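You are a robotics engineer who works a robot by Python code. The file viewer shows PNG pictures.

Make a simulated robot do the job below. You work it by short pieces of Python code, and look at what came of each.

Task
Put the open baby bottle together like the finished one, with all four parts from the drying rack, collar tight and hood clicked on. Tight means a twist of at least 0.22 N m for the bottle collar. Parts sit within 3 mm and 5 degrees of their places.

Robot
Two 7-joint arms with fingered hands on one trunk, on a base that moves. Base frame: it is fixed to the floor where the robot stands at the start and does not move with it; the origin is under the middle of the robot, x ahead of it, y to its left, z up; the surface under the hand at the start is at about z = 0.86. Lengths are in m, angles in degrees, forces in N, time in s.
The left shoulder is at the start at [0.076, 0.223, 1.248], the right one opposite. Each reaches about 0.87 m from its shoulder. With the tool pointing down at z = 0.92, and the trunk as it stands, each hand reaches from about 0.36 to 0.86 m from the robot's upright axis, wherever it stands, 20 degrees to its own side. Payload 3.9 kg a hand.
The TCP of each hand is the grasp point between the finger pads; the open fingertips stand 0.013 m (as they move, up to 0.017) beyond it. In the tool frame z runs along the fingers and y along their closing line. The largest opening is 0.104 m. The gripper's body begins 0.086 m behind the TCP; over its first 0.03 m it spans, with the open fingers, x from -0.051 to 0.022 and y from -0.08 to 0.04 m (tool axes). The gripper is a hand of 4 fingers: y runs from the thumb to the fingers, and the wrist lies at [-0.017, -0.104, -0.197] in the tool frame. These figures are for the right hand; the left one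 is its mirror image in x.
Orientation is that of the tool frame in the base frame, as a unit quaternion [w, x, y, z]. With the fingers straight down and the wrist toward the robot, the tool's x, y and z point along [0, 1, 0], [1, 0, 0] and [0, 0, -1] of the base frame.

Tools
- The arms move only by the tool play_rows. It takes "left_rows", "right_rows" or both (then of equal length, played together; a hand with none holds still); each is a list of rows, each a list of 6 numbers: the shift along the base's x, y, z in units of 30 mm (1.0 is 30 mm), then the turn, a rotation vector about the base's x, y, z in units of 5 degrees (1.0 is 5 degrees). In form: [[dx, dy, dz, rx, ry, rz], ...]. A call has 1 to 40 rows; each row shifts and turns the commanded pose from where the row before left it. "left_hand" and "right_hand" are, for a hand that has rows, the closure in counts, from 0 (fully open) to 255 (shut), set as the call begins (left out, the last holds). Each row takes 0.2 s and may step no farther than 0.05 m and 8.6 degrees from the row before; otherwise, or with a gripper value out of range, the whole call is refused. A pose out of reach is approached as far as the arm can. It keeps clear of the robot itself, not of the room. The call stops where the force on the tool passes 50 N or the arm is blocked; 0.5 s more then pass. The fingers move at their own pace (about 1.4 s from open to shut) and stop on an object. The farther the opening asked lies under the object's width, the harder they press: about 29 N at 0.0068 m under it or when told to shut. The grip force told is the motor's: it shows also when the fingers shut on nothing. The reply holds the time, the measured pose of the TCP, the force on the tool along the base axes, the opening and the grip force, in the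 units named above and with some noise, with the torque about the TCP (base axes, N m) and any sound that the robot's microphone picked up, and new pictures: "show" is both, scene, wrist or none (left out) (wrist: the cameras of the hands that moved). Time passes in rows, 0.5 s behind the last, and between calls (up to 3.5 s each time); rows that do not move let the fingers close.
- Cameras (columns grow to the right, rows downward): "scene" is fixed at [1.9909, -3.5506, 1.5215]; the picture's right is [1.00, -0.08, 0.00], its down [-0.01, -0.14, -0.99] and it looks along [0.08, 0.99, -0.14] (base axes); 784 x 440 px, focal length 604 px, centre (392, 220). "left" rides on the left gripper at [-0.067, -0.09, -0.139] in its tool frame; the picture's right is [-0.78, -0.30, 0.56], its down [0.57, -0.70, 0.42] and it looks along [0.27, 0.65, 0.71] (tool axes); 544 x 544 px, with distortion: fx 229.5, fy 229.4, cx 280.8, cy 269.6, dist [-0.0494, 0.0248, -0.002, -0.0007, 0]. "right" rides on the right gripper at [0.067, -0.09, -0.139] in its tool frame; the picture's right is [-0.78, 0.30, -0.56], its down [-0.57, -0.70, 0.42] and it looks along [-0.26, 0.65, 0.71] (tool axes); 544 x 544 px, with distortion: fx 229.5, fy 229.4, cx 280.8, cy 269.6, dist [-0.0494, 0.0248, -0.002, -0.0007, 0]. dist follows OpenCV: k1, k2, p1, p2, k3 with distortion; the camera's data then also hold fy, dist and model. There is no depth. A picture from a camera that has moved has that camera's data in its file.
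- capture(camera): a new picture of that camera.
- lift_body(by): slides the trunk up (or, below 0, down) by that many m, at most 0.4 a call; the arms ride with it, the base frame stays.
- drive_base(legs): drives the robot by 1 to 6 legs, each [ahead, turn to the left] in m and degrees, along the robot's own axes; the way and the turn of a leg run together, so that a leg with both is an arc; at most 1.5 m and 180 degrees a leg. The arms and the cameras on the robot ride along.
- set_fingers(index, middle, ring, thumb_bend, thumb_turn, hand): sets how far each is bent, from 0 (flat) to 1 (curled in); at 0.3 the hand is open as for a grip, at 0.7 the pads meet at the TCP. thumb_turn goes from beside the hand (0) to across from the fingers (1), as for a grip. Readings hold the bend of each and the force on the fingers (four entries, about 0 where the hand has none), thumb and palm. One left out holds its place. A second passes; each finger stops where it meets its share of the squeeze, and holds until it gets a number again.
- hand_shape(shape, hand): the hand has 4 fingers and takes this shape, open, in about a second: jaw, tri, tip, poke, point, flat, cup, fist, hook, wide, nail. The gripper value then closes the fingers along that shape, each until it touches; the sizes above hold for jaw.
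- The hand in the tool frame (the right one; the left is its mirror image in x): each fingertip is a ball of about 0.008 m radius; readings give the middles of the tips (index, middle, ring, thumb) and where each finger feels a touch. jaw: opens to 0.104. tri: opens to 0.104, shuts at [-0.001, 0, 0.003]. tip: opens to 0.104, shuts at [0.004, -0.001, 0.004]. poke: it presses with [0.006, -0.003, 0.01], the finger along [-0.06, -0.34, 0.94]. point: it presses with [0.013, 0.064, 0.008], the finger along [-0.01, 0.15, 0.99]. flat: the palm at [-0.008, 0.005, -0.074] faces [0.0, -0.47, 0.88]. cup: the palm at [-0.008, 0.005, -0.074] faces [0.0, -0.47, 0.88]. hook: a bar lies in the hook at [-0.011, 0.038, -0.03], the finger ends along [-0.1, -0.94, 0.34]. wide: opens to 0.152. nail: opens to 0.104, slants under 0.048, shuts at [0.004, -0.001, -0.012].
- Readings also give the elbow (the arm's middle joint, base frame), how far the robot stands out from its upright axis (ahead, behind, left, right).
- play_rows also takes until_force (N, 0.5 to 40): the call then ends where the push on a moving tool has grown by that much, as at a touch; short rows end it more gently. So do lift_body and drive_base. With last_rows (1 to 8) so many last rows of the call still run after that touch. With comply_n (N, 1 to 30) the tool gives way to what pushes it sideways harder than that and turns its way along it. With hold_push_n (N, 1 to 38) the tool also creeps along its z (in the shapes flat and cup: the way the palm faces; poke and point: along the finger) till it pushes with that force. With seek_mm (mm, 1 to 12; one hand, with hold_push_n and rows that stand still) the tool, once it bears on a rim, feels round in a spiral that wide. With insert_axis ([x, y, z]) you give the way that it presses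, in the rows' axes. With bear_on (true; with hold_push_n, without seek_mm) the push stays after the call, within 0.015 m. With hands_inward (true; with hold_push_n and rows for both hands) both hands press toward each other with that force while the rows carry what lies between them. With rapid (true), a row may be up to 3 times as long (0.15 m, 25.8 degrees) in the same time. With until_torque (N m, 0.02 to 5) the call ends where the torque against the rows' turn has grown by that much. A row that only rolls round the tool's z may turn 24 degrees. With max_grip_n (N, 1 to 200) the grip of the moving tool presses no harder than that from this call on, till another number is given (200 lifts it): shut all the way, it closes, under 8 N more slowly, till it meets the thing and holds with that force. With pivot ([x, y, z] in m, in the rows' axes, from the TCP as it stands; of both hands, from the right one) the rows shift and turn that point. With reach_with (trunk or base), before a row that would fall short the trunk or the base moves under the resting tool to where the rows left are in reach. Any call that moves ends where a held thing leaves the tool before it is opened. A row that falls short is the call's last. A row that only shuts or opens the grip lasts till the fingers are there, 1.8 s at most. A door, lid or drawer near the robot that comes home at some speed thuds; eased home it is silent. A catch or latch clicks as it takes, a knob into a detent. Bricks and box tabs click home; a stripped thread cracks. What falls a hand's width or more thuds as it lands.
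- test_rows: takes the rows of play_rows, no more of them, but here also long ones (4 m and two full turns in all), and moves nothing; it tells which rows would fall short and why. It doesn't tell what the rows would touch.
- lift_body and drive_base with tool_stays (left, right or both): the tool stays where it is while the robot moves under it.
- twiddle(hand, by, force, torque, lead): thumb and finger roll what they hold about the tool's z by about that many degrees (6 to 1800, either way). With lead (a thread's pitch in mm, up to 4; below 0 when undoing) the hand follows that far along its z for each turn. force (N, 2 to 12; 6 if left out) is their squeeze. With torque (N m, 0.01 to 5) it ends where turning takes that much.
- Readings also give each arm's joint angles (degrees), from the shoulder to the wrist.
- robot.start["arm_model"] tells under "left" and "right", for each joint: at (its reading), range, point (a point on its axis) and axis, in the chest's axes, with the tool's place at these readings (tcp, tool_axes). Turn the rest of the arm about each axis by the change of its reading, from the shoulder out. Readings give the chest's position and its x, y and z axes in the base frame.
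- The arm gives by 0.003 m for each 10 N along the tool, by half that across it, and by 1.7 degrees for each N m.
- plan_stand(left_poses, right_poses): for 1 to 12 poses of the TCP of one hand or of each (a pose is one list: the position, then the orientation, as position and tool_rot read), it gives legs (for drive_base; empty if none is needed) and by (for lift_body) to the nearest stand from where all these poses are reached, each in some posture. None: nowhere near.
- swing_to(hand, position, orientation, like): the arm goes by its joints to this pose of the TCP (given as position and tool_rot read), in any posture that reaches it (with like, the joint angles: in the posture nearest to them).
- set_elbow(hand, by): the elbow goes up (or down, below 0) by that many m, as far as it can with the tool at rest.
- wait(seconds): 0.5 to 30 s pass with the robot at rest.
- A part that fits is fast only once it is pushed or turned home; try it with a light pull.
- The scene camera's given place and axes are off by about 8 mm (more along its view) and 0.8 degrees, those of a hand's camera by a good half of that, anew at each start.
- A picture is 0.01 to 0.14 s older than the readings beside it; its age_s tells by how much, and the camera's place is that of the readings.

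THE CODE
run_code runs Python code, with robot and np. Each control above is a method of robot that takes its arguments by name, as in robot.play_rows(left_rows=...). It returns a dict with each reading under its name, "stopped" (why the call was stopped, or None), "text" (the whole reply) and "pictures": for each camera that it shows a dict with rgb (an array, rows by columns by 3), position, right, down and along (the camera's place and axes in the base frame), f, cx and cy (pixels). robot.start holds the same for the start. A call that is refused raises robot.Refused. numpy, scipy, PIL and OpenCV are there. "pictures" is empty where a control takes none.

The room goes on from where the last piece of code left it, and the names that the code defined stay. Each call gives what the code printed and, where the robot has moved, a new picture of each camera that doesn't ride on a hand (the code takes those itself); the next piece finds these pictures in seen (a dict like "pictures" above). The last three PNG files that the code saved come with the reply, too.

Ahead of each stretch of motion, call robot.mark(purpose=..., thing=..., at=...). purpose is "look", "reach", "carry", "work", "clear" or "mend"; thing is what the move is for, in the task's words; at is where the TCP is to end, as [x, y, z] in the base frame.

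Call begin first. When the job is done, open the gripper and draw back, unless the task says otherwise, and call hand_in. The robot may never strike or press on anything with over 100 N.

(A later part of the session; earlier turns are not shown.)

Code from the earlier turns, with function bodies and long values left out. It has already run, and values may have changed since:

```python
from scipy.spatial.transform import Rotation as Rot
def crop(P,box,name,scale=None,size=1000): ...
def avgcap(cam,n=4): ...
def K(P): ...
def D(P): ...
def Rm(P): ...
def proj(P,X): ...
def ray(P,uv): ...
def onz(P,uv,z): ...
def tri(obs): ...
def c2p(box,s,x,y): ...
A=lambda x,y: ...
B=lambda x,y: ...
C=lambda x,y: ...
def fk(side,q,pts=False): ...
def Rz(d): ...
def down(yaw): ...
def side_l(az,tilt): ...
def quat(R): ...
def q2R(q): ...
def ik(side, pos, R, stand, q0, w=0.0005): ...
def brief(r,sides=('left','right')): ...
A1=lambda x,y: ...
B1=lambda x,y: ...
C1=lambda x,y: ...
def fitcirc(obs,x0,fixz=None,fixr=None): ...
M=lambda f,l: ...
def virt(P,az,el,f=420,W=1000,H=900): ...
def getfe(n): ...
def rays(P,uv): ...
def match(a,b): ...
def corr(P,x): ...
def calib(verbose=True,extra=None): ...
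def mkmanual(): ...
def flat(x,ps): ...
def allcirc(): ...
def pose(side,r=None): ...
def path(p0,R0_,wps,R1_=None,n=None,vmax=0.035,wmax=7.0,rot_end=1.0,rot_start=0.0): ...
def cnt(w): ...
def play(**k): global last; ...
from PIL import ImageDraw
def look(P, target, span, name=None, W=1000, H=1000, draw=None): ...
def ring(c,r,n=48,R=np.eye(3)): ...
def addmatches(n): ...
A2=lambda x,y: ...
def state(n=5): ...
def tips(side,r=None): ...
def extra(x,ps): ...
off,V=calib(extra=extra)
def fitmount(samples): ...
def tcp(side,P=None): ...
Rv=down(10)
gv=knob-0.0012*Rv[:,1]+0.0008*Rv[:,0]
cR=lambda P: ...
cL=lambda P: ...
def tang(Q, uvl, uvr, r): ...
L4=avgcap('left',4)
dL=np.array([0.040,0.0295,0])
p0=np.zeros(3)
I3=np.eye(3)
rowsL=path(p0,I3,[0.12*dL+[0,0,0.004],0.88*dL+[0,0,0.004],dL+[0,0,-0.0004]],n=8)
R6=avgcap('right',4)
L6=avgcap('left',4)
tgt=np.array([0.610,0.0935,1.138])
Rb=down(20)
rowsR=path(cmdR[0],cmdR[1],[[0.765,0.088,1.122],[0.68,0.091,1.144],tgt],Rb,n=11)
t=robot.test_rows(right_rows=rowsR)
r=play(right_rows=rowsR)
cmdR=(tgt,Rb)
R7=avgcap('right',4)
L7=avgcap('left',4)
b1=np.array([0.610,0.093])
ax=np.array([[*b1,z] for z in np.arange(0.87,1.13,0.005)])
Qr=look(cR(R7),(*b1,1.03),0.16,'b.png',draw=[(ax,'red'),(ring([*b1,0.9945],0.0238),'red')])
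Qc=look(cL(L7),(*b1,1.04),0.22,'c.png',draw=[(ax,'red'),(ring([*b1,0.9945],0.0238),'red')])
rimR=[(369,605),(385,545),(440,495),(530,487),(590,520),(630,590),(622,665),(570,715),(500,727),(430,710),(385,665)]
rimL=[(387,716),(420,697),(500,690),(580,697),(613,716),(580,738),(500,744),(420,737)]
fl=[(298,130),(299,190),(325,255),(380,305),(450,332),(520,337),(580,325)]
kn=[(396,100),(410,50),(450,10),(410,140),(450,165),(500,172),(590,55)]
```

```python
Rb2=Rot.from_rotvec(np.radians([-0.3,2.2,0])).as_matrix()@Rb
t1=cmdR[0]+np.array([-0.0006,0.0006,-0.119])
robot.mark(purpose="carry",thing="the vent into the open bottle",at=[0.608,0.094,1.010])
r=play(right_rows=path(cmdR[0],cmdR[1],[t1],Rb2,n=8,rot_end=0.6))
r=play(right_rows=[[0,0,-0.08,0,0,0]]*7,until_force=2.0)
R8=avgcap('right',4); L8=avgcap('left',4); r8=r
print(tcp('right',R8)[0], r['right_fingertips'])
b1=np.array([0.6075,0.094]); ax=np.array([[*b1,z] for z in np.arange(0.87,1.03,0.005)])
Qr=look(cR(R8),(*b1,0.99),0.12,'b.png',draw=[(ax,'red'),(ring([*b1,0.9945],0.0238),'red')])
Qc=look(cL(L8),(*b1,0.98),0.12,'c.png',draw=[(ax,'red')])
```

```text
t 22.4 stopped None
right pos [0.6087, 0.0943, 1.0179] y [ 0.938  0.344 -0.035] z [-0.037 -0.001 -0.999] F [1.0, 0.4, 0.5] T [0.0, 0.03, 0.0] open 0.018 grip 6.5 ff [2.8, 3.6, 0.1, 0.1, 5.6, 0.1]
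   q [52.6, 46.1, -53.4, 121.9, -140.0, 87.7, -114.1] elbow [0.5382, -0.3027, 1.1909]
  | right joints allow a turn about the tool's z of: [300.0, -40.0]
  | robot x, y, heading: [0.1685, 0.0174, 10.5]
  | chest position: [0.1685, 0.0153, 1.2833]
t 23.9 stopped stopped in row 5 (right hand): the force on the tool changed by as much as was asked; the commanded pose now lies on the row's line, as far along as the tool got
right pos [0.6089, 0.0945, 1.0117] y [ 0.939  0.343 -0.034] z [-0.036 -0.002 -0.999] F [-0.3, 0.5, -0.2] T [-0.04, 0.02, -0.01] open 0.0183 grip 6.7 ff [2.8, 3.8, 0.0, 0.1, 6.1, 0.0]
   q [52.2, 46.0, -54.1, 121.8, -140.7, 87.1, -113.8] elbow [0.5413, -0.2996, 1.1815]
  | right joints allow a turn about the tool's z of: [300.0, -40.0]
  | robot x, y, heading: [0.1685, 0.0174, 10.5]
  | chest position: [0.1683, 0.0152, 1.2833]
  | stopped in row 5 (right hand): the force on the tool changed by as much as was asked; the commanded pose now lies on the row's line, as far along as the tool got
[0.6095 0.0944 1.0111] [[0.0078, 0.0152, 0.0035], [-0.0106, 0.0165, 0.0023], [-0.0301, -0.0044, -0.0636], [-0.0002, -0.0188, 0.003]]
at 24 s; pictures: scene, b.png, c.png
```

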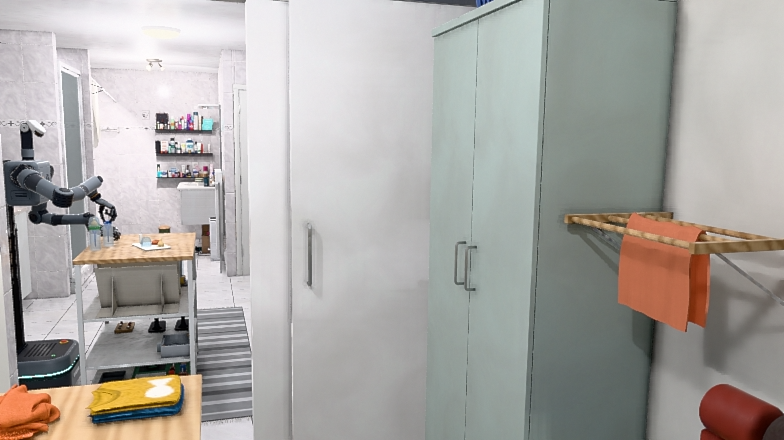

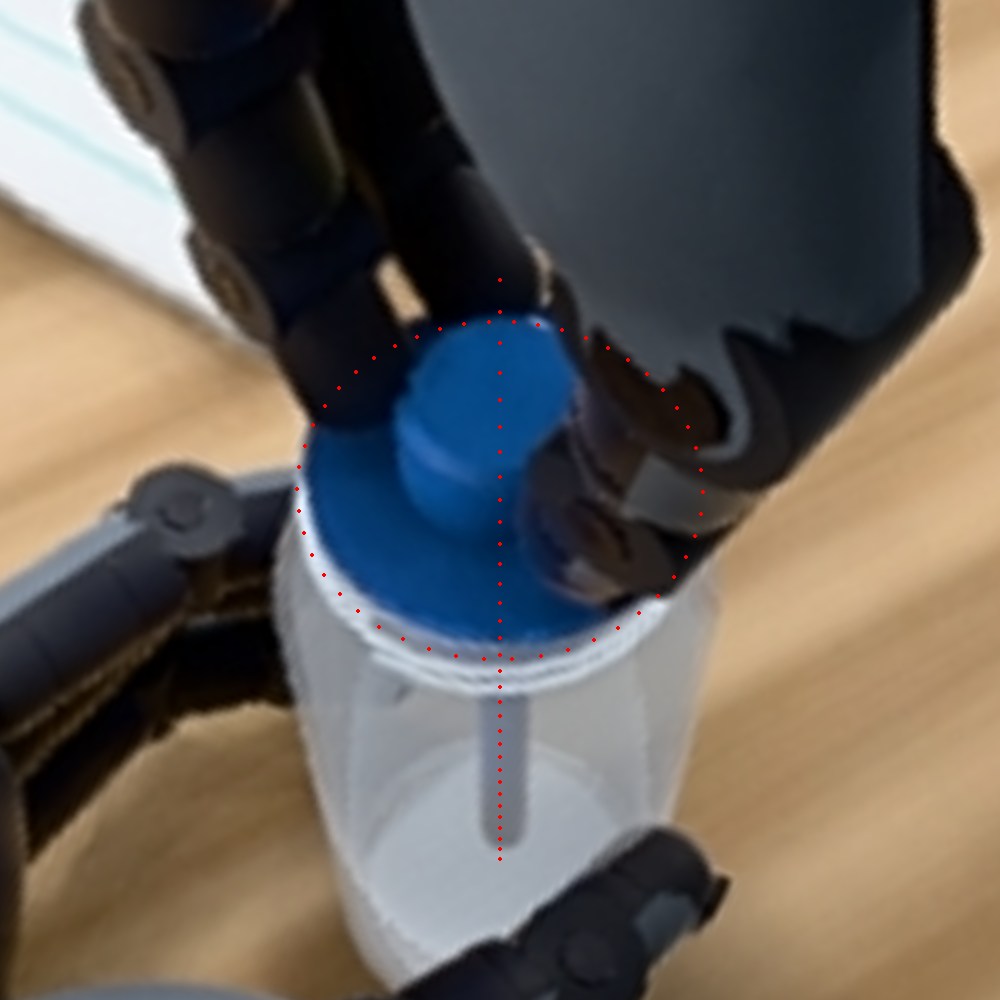

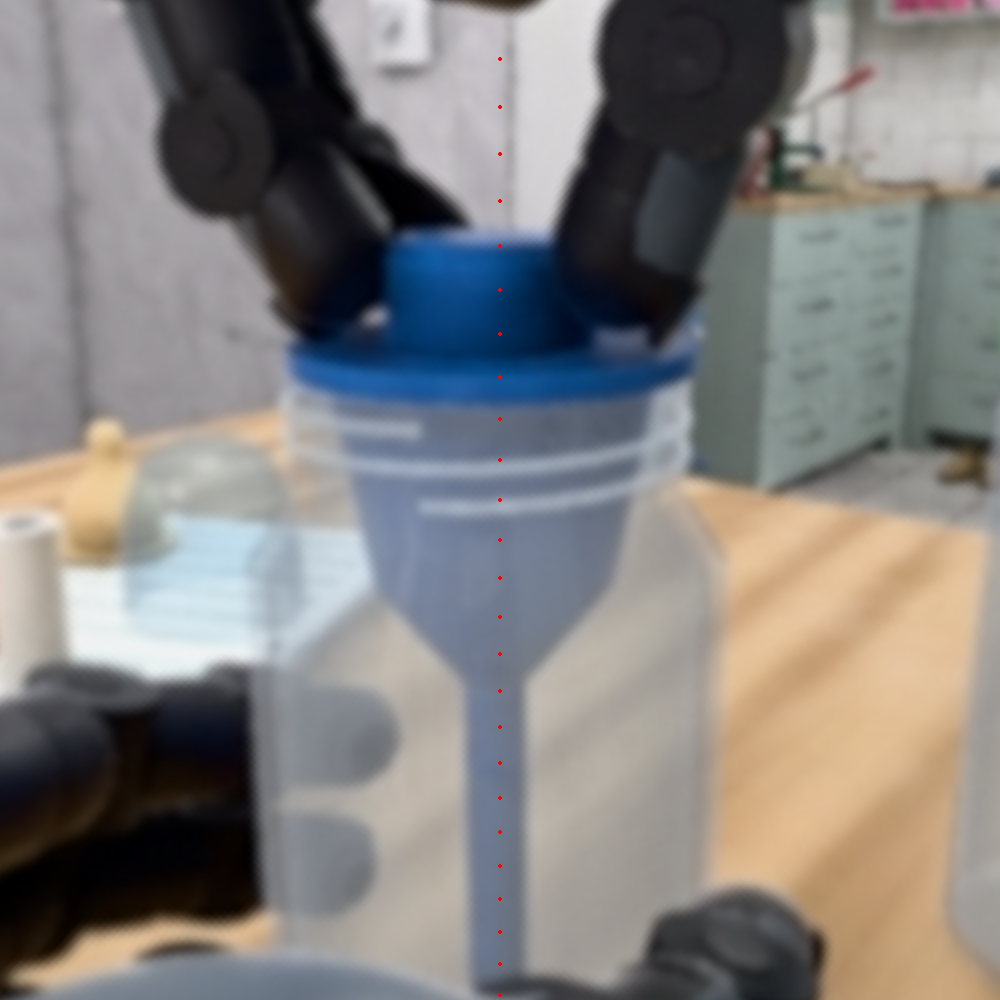

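```python
def grid(Q,c,zs,rs,name):
    I=Q['img'].copy(); dr=ImageDraw.Draw(I)
    rt=Q['right']
    for z in zs:
        uv=proj(Q,[np.array([*c,z])+rt*r_ for r_ in rs])
        for k,u in enumerate(uv): dr.ellipse([u[0]-1.5,u[1]-1.5,u[0]+1.5,u[1]+1.5],fill='red')
        dr.text((uv[0][0]-45,uv[0][1]-5),'%.3f'%z,fill='black')
    I.save(name)
fin=np.array([0.586,-0.0475])
Q=look(cL(L7),(*fin,1.03),0.11); grid(Q,fin,np.arange(0.99,1.081,0.005),np.arange(-0.035,0.0351,0.005),'a.png')
te=np.array([0.934,0.008])
Q=look(cL(L4),(*te,0.9),0.11); grid(Q,te,np.arange(0.87,0.931,0.005),np.arange(-0.03,0.031,0.005),'b.png')
Q=look(V['R0'],(*te,0.89),0.11); grid(Q,te,np.arange(0.87,0.931,0.005),np.arange(-0.03,0.031,0.005),'c.png')
```

```text
at 24 s; pictures: a.png, b.png, c.png
```

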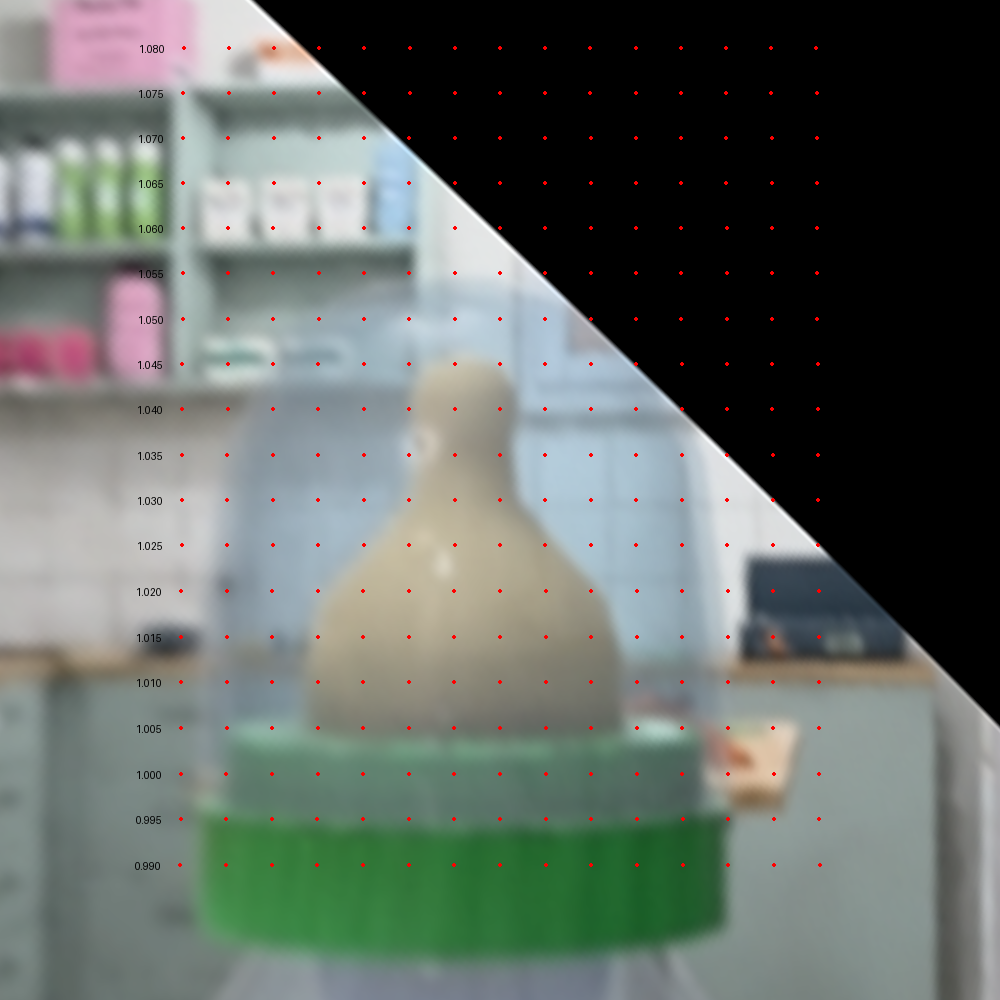

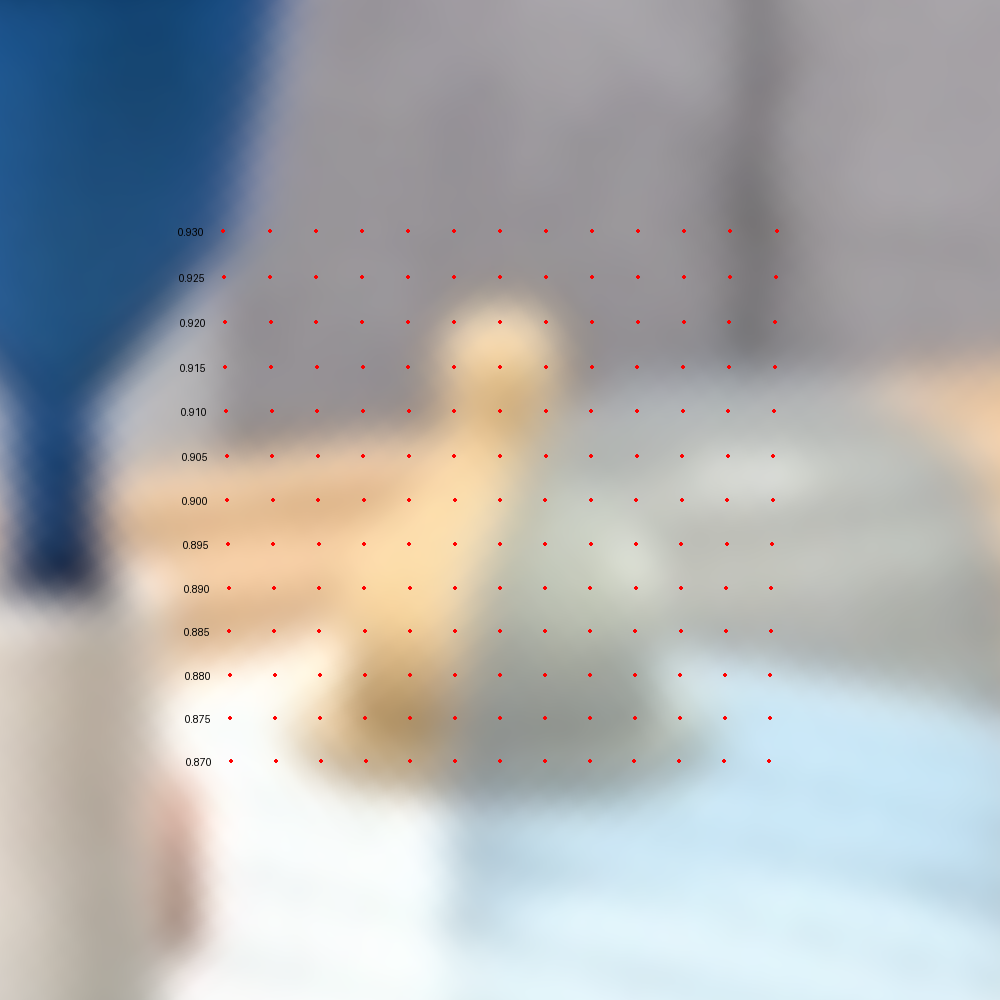

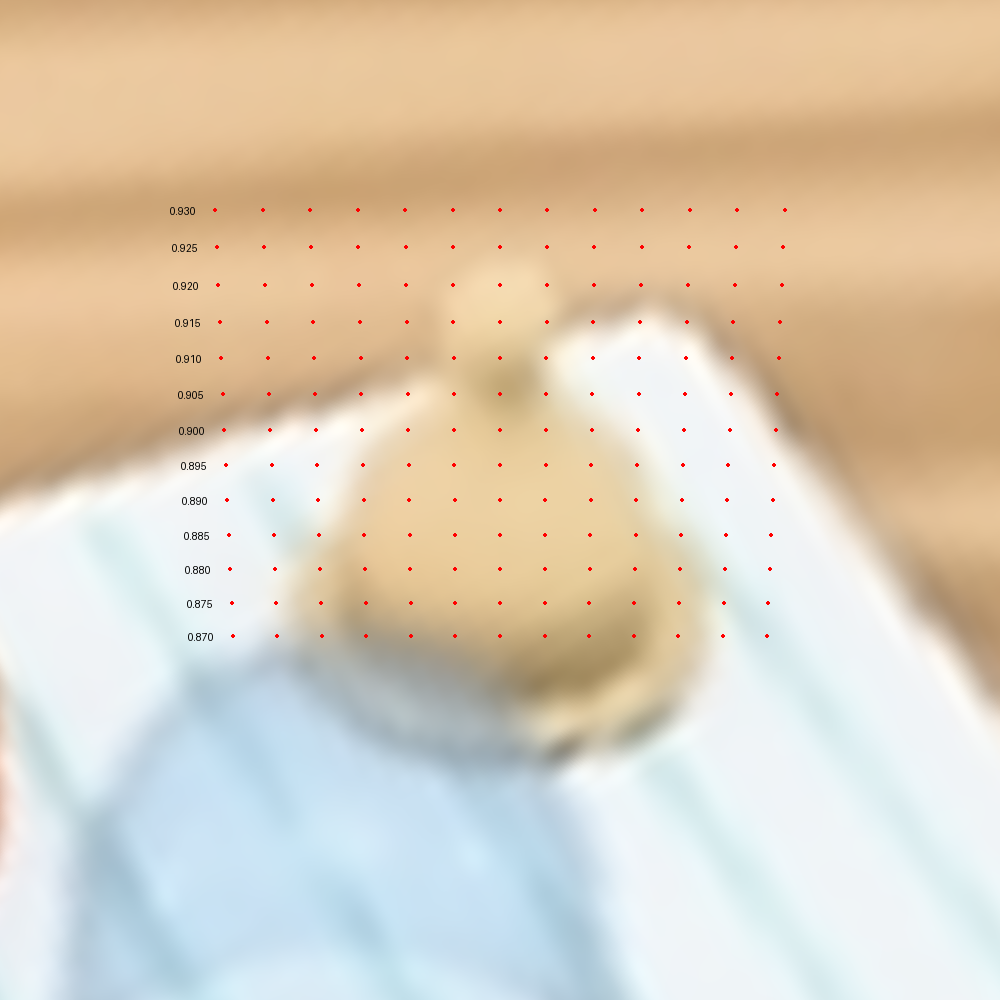

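```python
p,Rr=tcp('right')
hov=np.array([0.933,0.008,0.955]); Rt=down(5)
rows=path(p,Rb2,[p+[0.004,0,0.03],[0.70,0.075,1.055],[0.88,0.02,1.0],hov],Rt,n=15,rot_start=0.08)
t=robot.test_rows(right_rows=rows); print(t['text'])
robot.mark(purpose="clear",thing="the vent",at=(p+[0.004,0,0.03]).round(4).tolist())
r=play(right_rows=[[0]*6],right_hand=cnt(0.034))
robot.mark(purpose="reach",thing="the teat",at=hov.tolist())
r=play(right_rows=rows); cmdR=(hov,Rt)
R9=avgcap('right',4); L9=avgcap('left',4); r9=r
print(tcp('right',R9))
ax=np.array([[*te,z] for z in np.arange(0.871,0.925,0.005)])
Qr=look(cR(R9),(*te,0.9),0.12,'a.png',draw=[(ax,'red'),(ring([*te,0.873],0.023),'red')])
Qc=look(cL(L9),(*te,0.92),0.12,'b.png',draw=[(ax,'red'),(ring([*te,0.873],0.023),'red')])
Q=look(cL(L9),(*b1,0.98),0.12,'c.png')
```

```text
every row is in reach
right fingertips at the last pose, as now bent (base frame): [[0.947, 0.017, 0.952], [0.95, -0.002, 0.953], [0.931, -0.022, 1.02], [0.914, 0.006, 0.953]]
t 25.3 stopped None
right pos [0.6091, 0.0944, 1.0115] y [ 0.939  0.343 -0.034] z [-0.036 -0.002 -0.999] F [-0.8, 0.6, 0.0] T [0.02, 0.02, -0.03] open 0.0333 grip 0.0 ff [0.0, 0.1, 0.0, 0.0, 0.1, 0.0]
   q [52.2, 46.0, -54.1, 121.8, -140.7, 87.1, -113.7] elbow [0.5413, -0.2996, 1.1815]
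  | right joints allow a turn about the tool's z of: [300.0, -40.0]
  | robot x, y, heading: [0.1685, 0.0174, 10.5]
  | chest position: [0.1685, 0.0152, 1.2833]
t 28.9 stopped None
right pos [0.9321, 0.0061, 0.9556] y [0.996 0.089 0.003] z [ 0.003  0.    -1.   ] F [0.6, 0.0, 0.0] T [-0.01, 0.01, -0.01] open 0.0335 grip 0.0 ff [0.1, 0.1, 0.0, 0.1, 0.0, 0.1]
   q [60.6, 34.7, -48.7, 53.1, -135.9, 56.6, -144.4] elbow [0.5658, -0.2357, 1.1954]
  | right joints allow a turn about the tool's z of: [50.0, -10.0]
  | robot x, y, heading: [0.1685, 0.0174, 10.5]
  | chest position: [0.168, 0.0151, 1.2834]
(array([0.9329, 0.0066, 0.9561]), array([[-0.0879,  0.9961,  0.0044],
       [ 0.9961,  0.0879,  0.0003],
       [-0.0001,  0.0044, -1.    ]]))
at 29 s; pictures: scene, a.png, b.png, c.png
```

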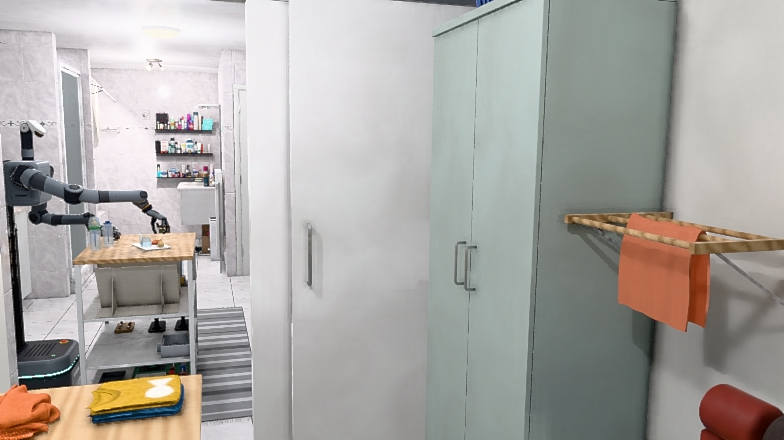

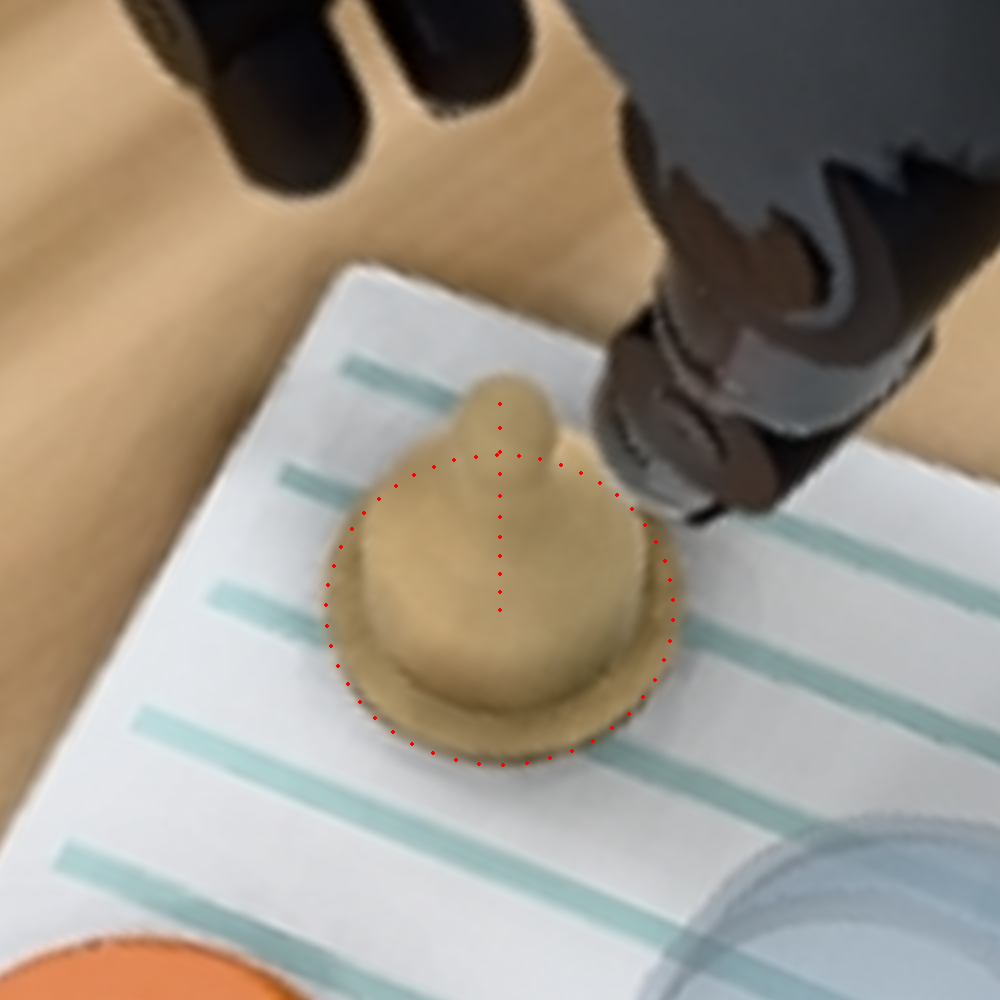

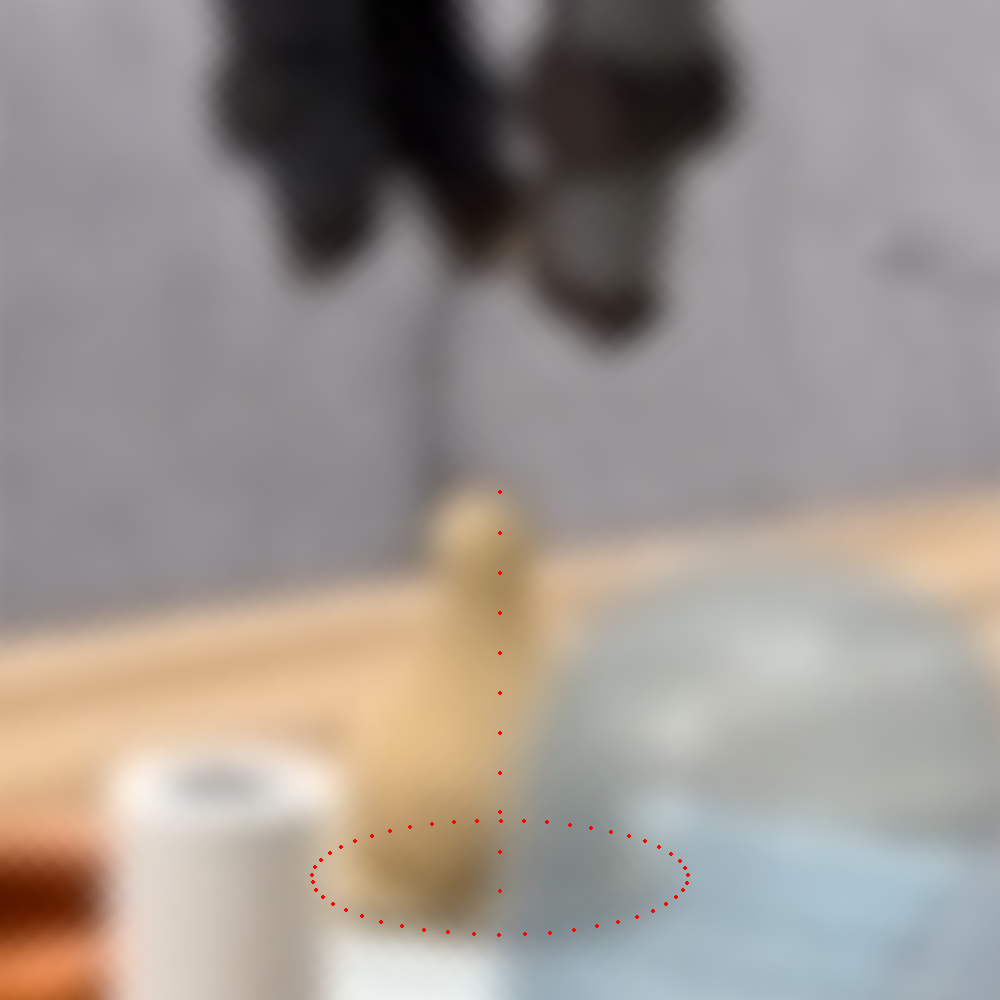

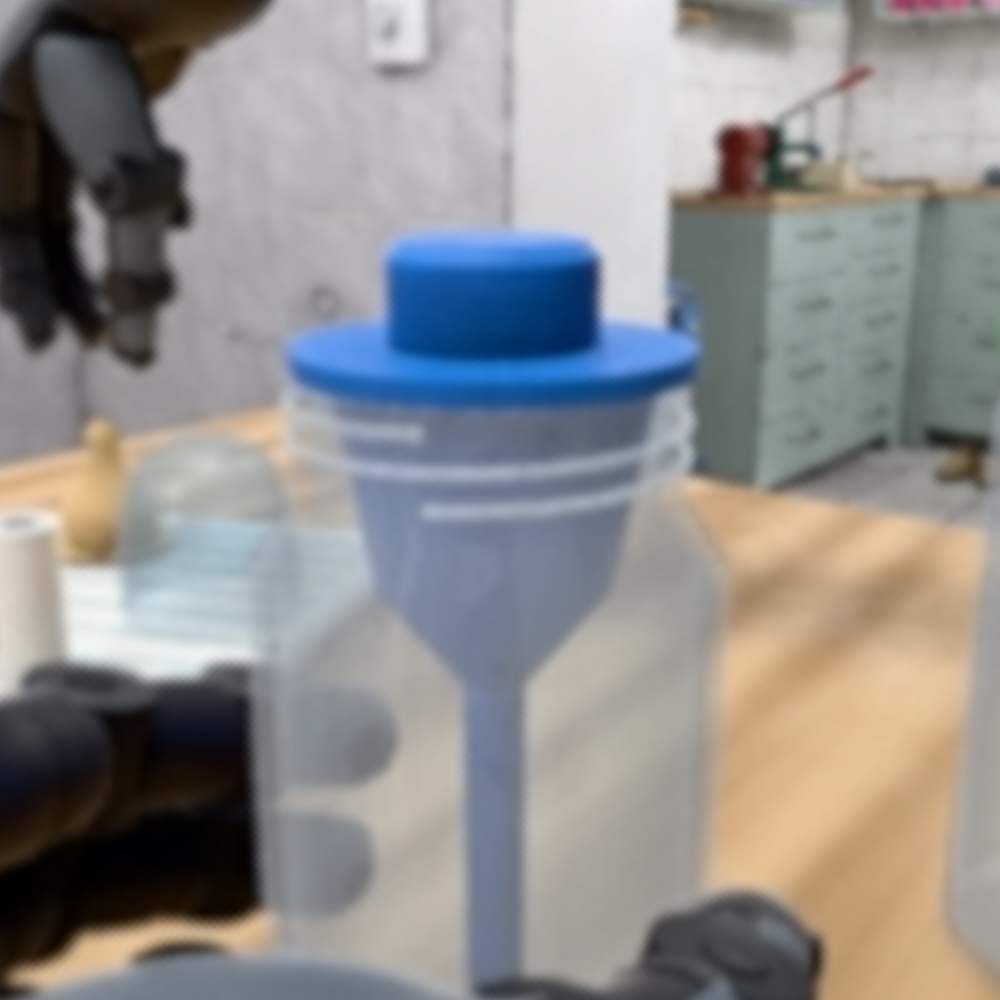

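```python
d=np.array([0.0,0.0018,-0.0412])
robot.mark(purpose="reach",thing="the teat",at=(hov+d).round(4).tolist())
r=play(right_rows=path(hov,Rt,[hov+d],n=4),right_hand=cnt(0.024))
r=play(right_rows=[[0]*6],right_hand=255,max_grip_n=5); cmdR=(hov+d,Rt)
R10=avgcap('right',4); L10=avgcap('left',4); r10=r
print(tcp('right',R10)[0],r['right_fingertips'])
Qr=look(cR(R10),(*te,0.9),0.12,'a.png',draw=[(ax,'red'),(ring([*te,0.873],0.023),'red')])
Qc=look(cL(L10),(*te,0.92),0.12,'b.png',draw=[(ax,'red'),(ring([*te,0.873],0.023),'red')])
```

```text
t 30.2 stopped None
right pos [0.9315, 0.0096, 0.9157] y [0.996 0.089 0.003] z [ 0.003  0.    -1.   ] F [-0.7, -0.1, 0.1] T [0.01, 0.01, -0.02] open 0.025 grip 0.1 ff [0.1, 0.0, 0.1, 0.0, 0.0, 0.0]
   q [59.4, 31.4, -50.2, 47.8, -137.1, 51.7, -144.3] elbow [0.5617, -0.2221, 1.1825]
  | right joints allow a turn about the tool's z of: [50.0, -10.0]
  | robot x, y, heading: [0.1685, 0.0174, 10.5]
  | chest position: [0.1681, 0.0152, 1.2834]
t 31.7 stopped None
right pos [0.9313, 0.0094, 0.9159] y [0.996 0.086 0.003] z [ 0.003  0.    -1.   ] F [0.4, 0.1, 0.9] T [0.03, -0.01, 0.01] open 0.0032 grip 3.4 ff [0.7, 2.5, 0.0, 0.1, 3.5, 0.0]
   q [59.4, 31.5, -50.2, 48.0, -137.1, 51.7, -144.3] elbow [0.5617, -0.2221, 1.1825]
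  | right joints allow a turn about the tool's z of: [50.0, -10.0]
  | robot x, y, heading: [0.1685, 0.0174, 10.5]
  | chest position: [0.1682, 0.0151, 1.2834]
[0.9319 0.0097 0.9157] [[0.0072, 0.0063, 0.0041], [-0.0115, 0.0112, 0.0042], [-0.0302, -0.007, -0.0539], [0.0005, -0.0111, 0.0028]]
at 32 s; pictures: scene, a.png, b.png
```

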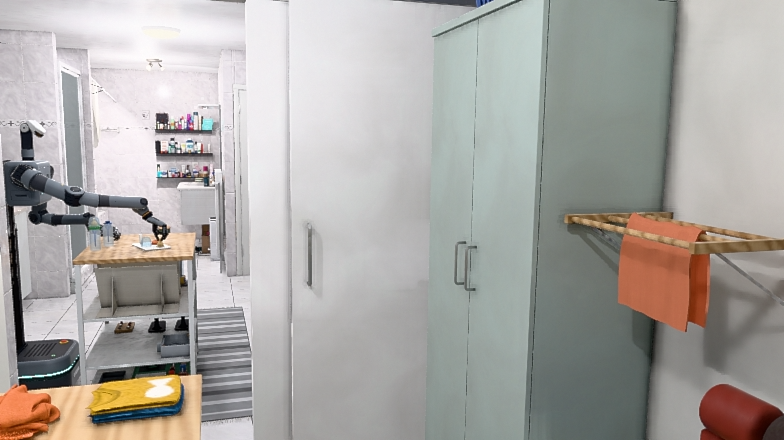

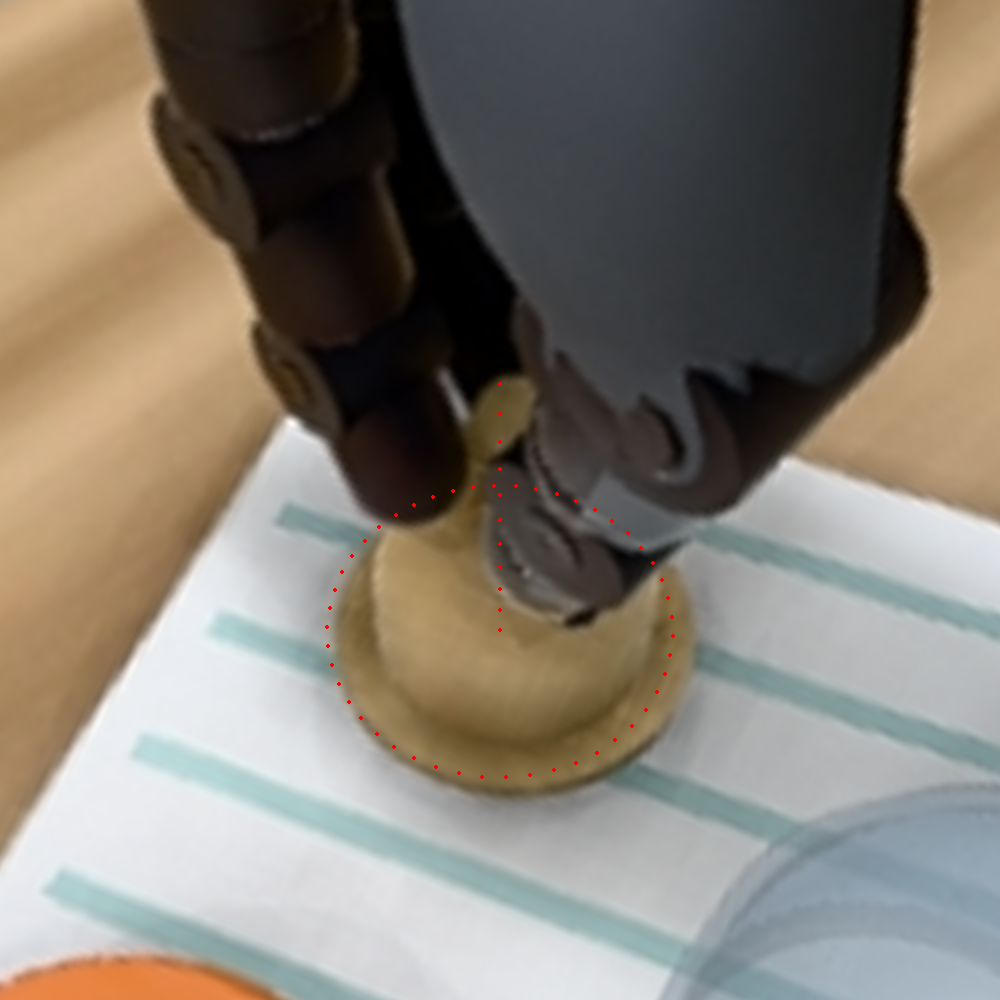

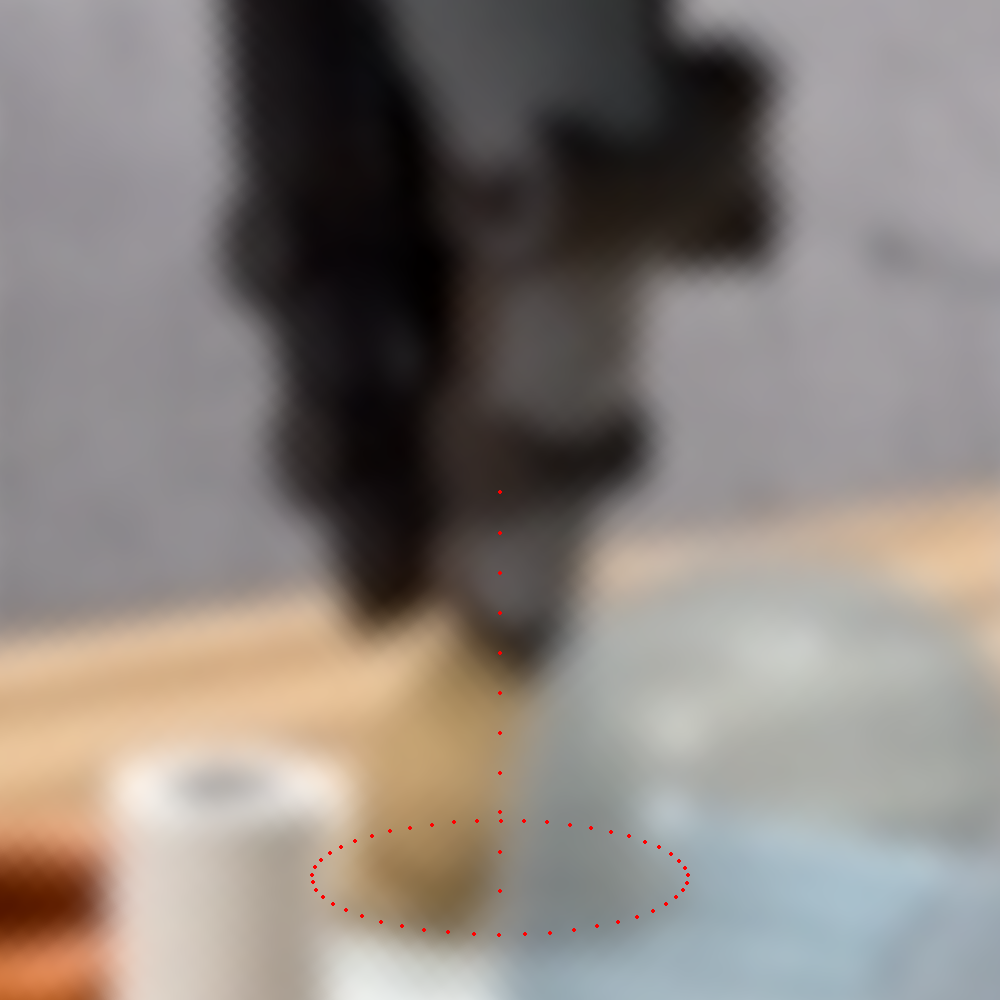

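```python
print(fitcirc([(Qr,[(335,640),(350,705),(410,765),(510,795),(600,775),(670,720),(695,645)])],[0.93,0.0,0.872,0.023],fixz=0.872))
p0=np.array([0.9316,0.0096,0.9156]); tgt=np.array([0.6065,0.0965,1.066]); Rb=down(20)
rows=path(p0,Rt,[p0+[-0.003,0,0.045],[0.87,0.025,1.025],[0.70,0.075,1.075],tgt],Rb,n=17,rot_start=0.1)
t=robot.test_rows(right_rows=rows); print(t['text'])
robot.mark(purpose="carry",thing="the teat to the open bottle",at=tgt.tolist())
r=play(right_rows=rows); cmdR=(tgt,Rb)
R11=avgcap('right',4); L11=avgcap('left',4); r11=r
print(tcp('right',R11)[0],r['right_fingertips'])
ax=np.array([[*b1,z] for z in np.arange(0.95,1.08,0.005)])
Qr=look(cR(R11),(*b1,1.015),0.12,'a.png',draw=[(ax,'red')])
Qc=look(cL(L11),(*b1,1.025),0.12,'b.png',draw=[(ax,'red')])
```

```text
(array([0.9323, 0.0068, 0.872 , 0.0241]), 0.1)
every row is in reach
right fingertips at the last pose, as now bent (base frame): [[0.612, 0.106, 1.062], [0.622, 0.09, 1.062], [0.611, 0.066, 1.12], [0.597, 0.093, 1.063]]
t 35.5 stopped None
right pos [0.6075, 0.0955, 1.0679] y [0.94  0.341 0.002] z [ 0.001  0.004 -1.   ] F [0.5, -0.1, 0.1] T [0.0, -0.01, 0.0] open 0.0014 grip 3.5 ff [1.1, 3.4, 0.1, 0.1, 3.5, 0.0]
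   q [57.2, 46.7, -50.0, 124.3, -136.0, 92.3, -113.4] elbow [0.548, -0.2969, 1.2081]
  | right joints allow a turn about the tool's z of: [300.0, -50.0]
  | robot x, y, heading: [0.1685, 0.0174, 10.5]
  | chest position: [0.1691, 0.015, 1.2854]
[0.608  0.0948 1.0667] [[0.0072, 0.0063, 0.0041], [-0.0115, 0.0112, 0.0042], [-0.0299, -0.0061, -0.0607], [-0.0001, -0.0103, 0.0033]]
at 36 s; pictures: scene, a.png, b.png
```

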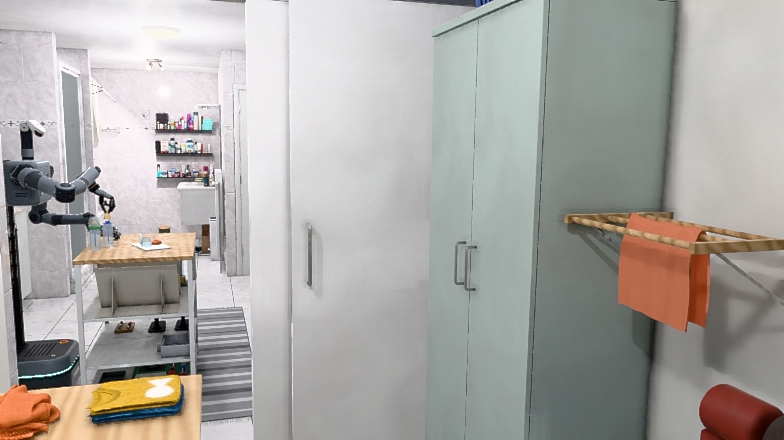

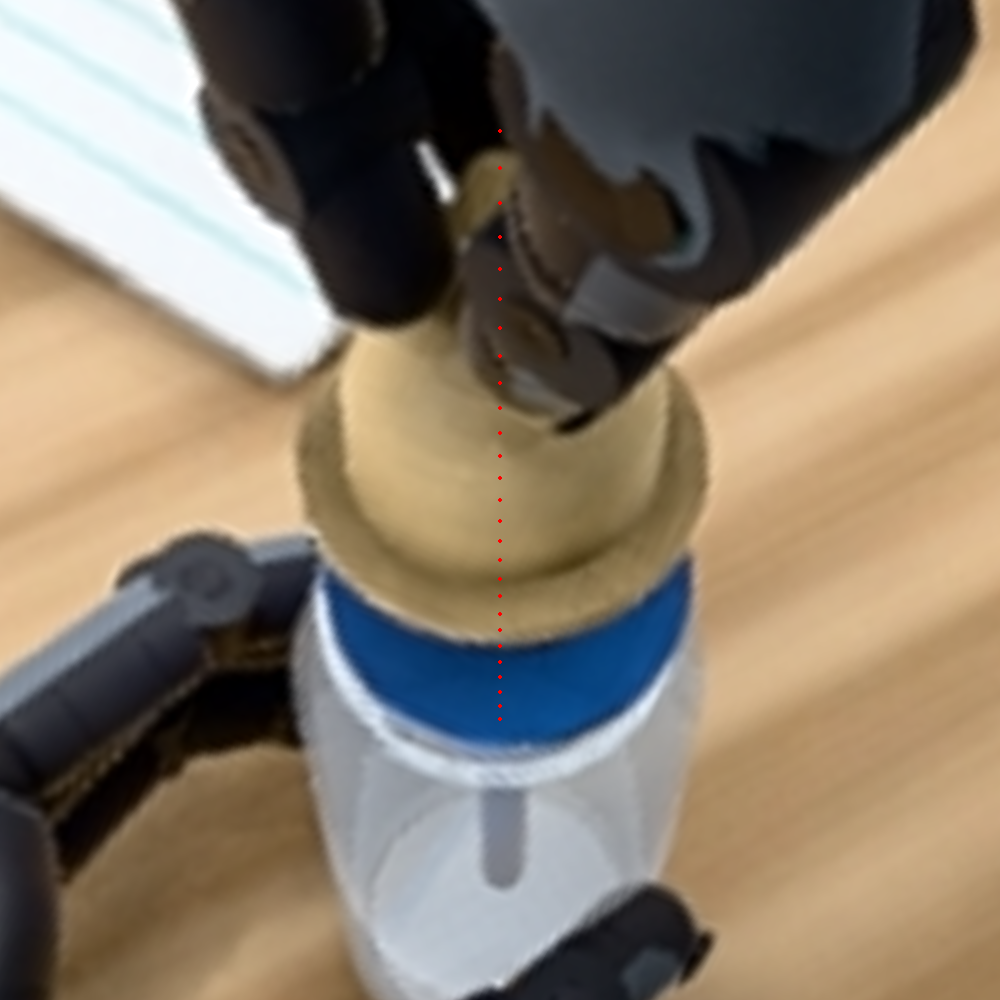

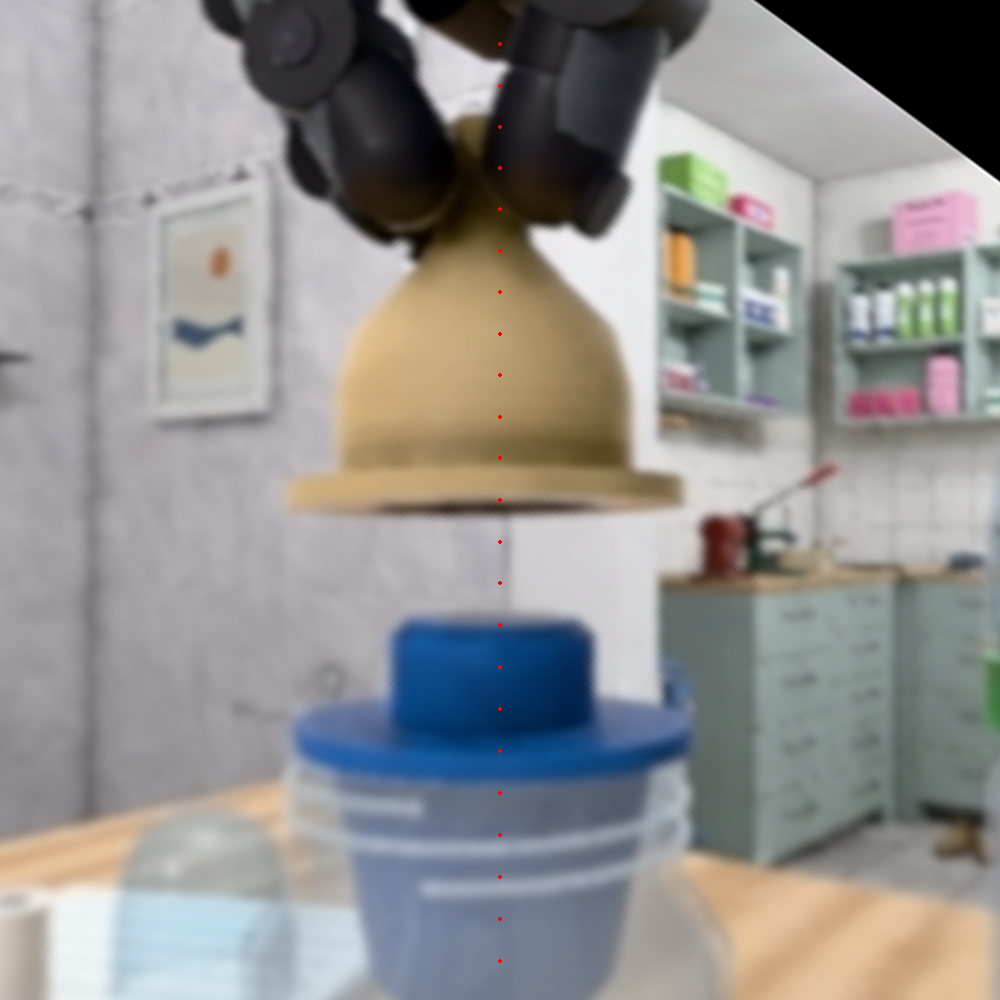

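```python
tf=[(297,470),(310,410),(310,530),(360,590),(430,632),(510,645),(590,625),(660,575),(700,515),(708,455),(690,390)]
vf=[(324,580),(335,640),(385,702),(450,738),(510,747),(580,733),(650,685),(688,620),(694,570)]
nk=[(314,590),(325,660),(365,725),(430,770),(505,785),(580,768),(650,715)]
for z in [1.025,1.0265]: print('teat',fitcirc([(Qr,tf)],[0.61,0.09,1.025,0.023],fixz=z))
for z in [0.995,0.9965]: print('vent',fitcirc([(Qr,vf)],[0.61,0.09,1.0,0.023],fixz=z))
print('neck',fitcirc([(Qr,nk)],[0.61,0.09,1.0,0.023],fixz=0.987))
print('L teat',tang(Qc,(287,492),(685,490),0.0238),'vent',tang(Qc,(293,735),(693,732),0.0238),'neck',tang(Qc,(287,810),(692,810),0.0243),'knob',tang(Qc,(392,680),(595,680),0.012))
```

```text
teat (array([0.6073, 0.0937, 1.025 , 0.0237]), 0.22)
teat (array([0.6064, 0.094 , 1.0265, 0.0235]), 0.22)
vent (array([0.6078, 0.0928, 0.995 , 0.0239]), 0.14)
vent (array([0.607 , 0.093 , 0.9965, 0.0238]), 0.13)
neck (array([0.6075, 0.0937, 0.987 , 0.0249]), 0.31)
L teat [0.6097 0.0943] vent [0.6089 0.0939] neck [0.6103 0.0933] knob [0.607  0.0954]
at 36 s; pictures: none, as the robot has not moved
```

```python
robot.mark(purpose="carry",thing="the teat onto the vent",at=[0.608,0.094,1.040])
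rows=[[0,-0.0008/0.03*k,dz/0.03,0,0,0] for k,dz in [(0.6,-0.005),(0.4,-0.005),(0,-0.005),(0,-0.004),(0,-0.004),(0,-0.003),(0,-0.002)]]
r=play(right_rows=rows,until_force=2.0)
R12=avgcap('right',4); L12=avgcap('left',4); r12=r
print(tcp('right',R12)[0],r['right_fingertips'])
Qr=look(cR(R12),(*b1,1.005),0.12,'a.png',draw=[(ax,'red')])
Qc=look(cL(L12),(*b1,1.015),0.12,'b.png',draw=[(ax,'red')])
```

```text
t 37.5 stopped stopped in row 7 (right hand): the force on the tool changed by as much as was asked; the commanded pose now lies on the row's line, as far along as the tool got
right pos [0.6066, 0.0971, 1.0406] y [0.939 0.344 0.   ] z [-0.     0.003 -1.   ] F [-0.3, -0.3, 1.1] T [0.01, -0.02, 0.02] open 0.0024 grip 4.5 ff [1.3, 4.3, 0.0, 0.0, 4.6, 0.0]
   q [55.5, 46.5, -52.9, 123.9, -139.1, 89.8, -112.5] elbow [0.5456, -0.294, 1.2015]
  | right joints allow a turn about the tool's z of: [300.0, -50.0]
  | robot x, y, heading: [0.1685, 0.0174, 10.5]
  | chest position: [0.169, 0.0149, 1.2854]
  | stopped in row 7 (right hand): the force on the tool changed by as much as was asked; the commanded pose now lies on the row's line, as far along as the tool got
[0.6074 0.0968 1.0395] [[0.0072, 0.0063, 0.0041], [-0.0114, 0.0095, 0.0045], [-0.0299, -0.0061, -0.0607], [-0.0001, -0.0103, 0.0033]]
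at 37 s; pictures: scene, a.png, b.png
```

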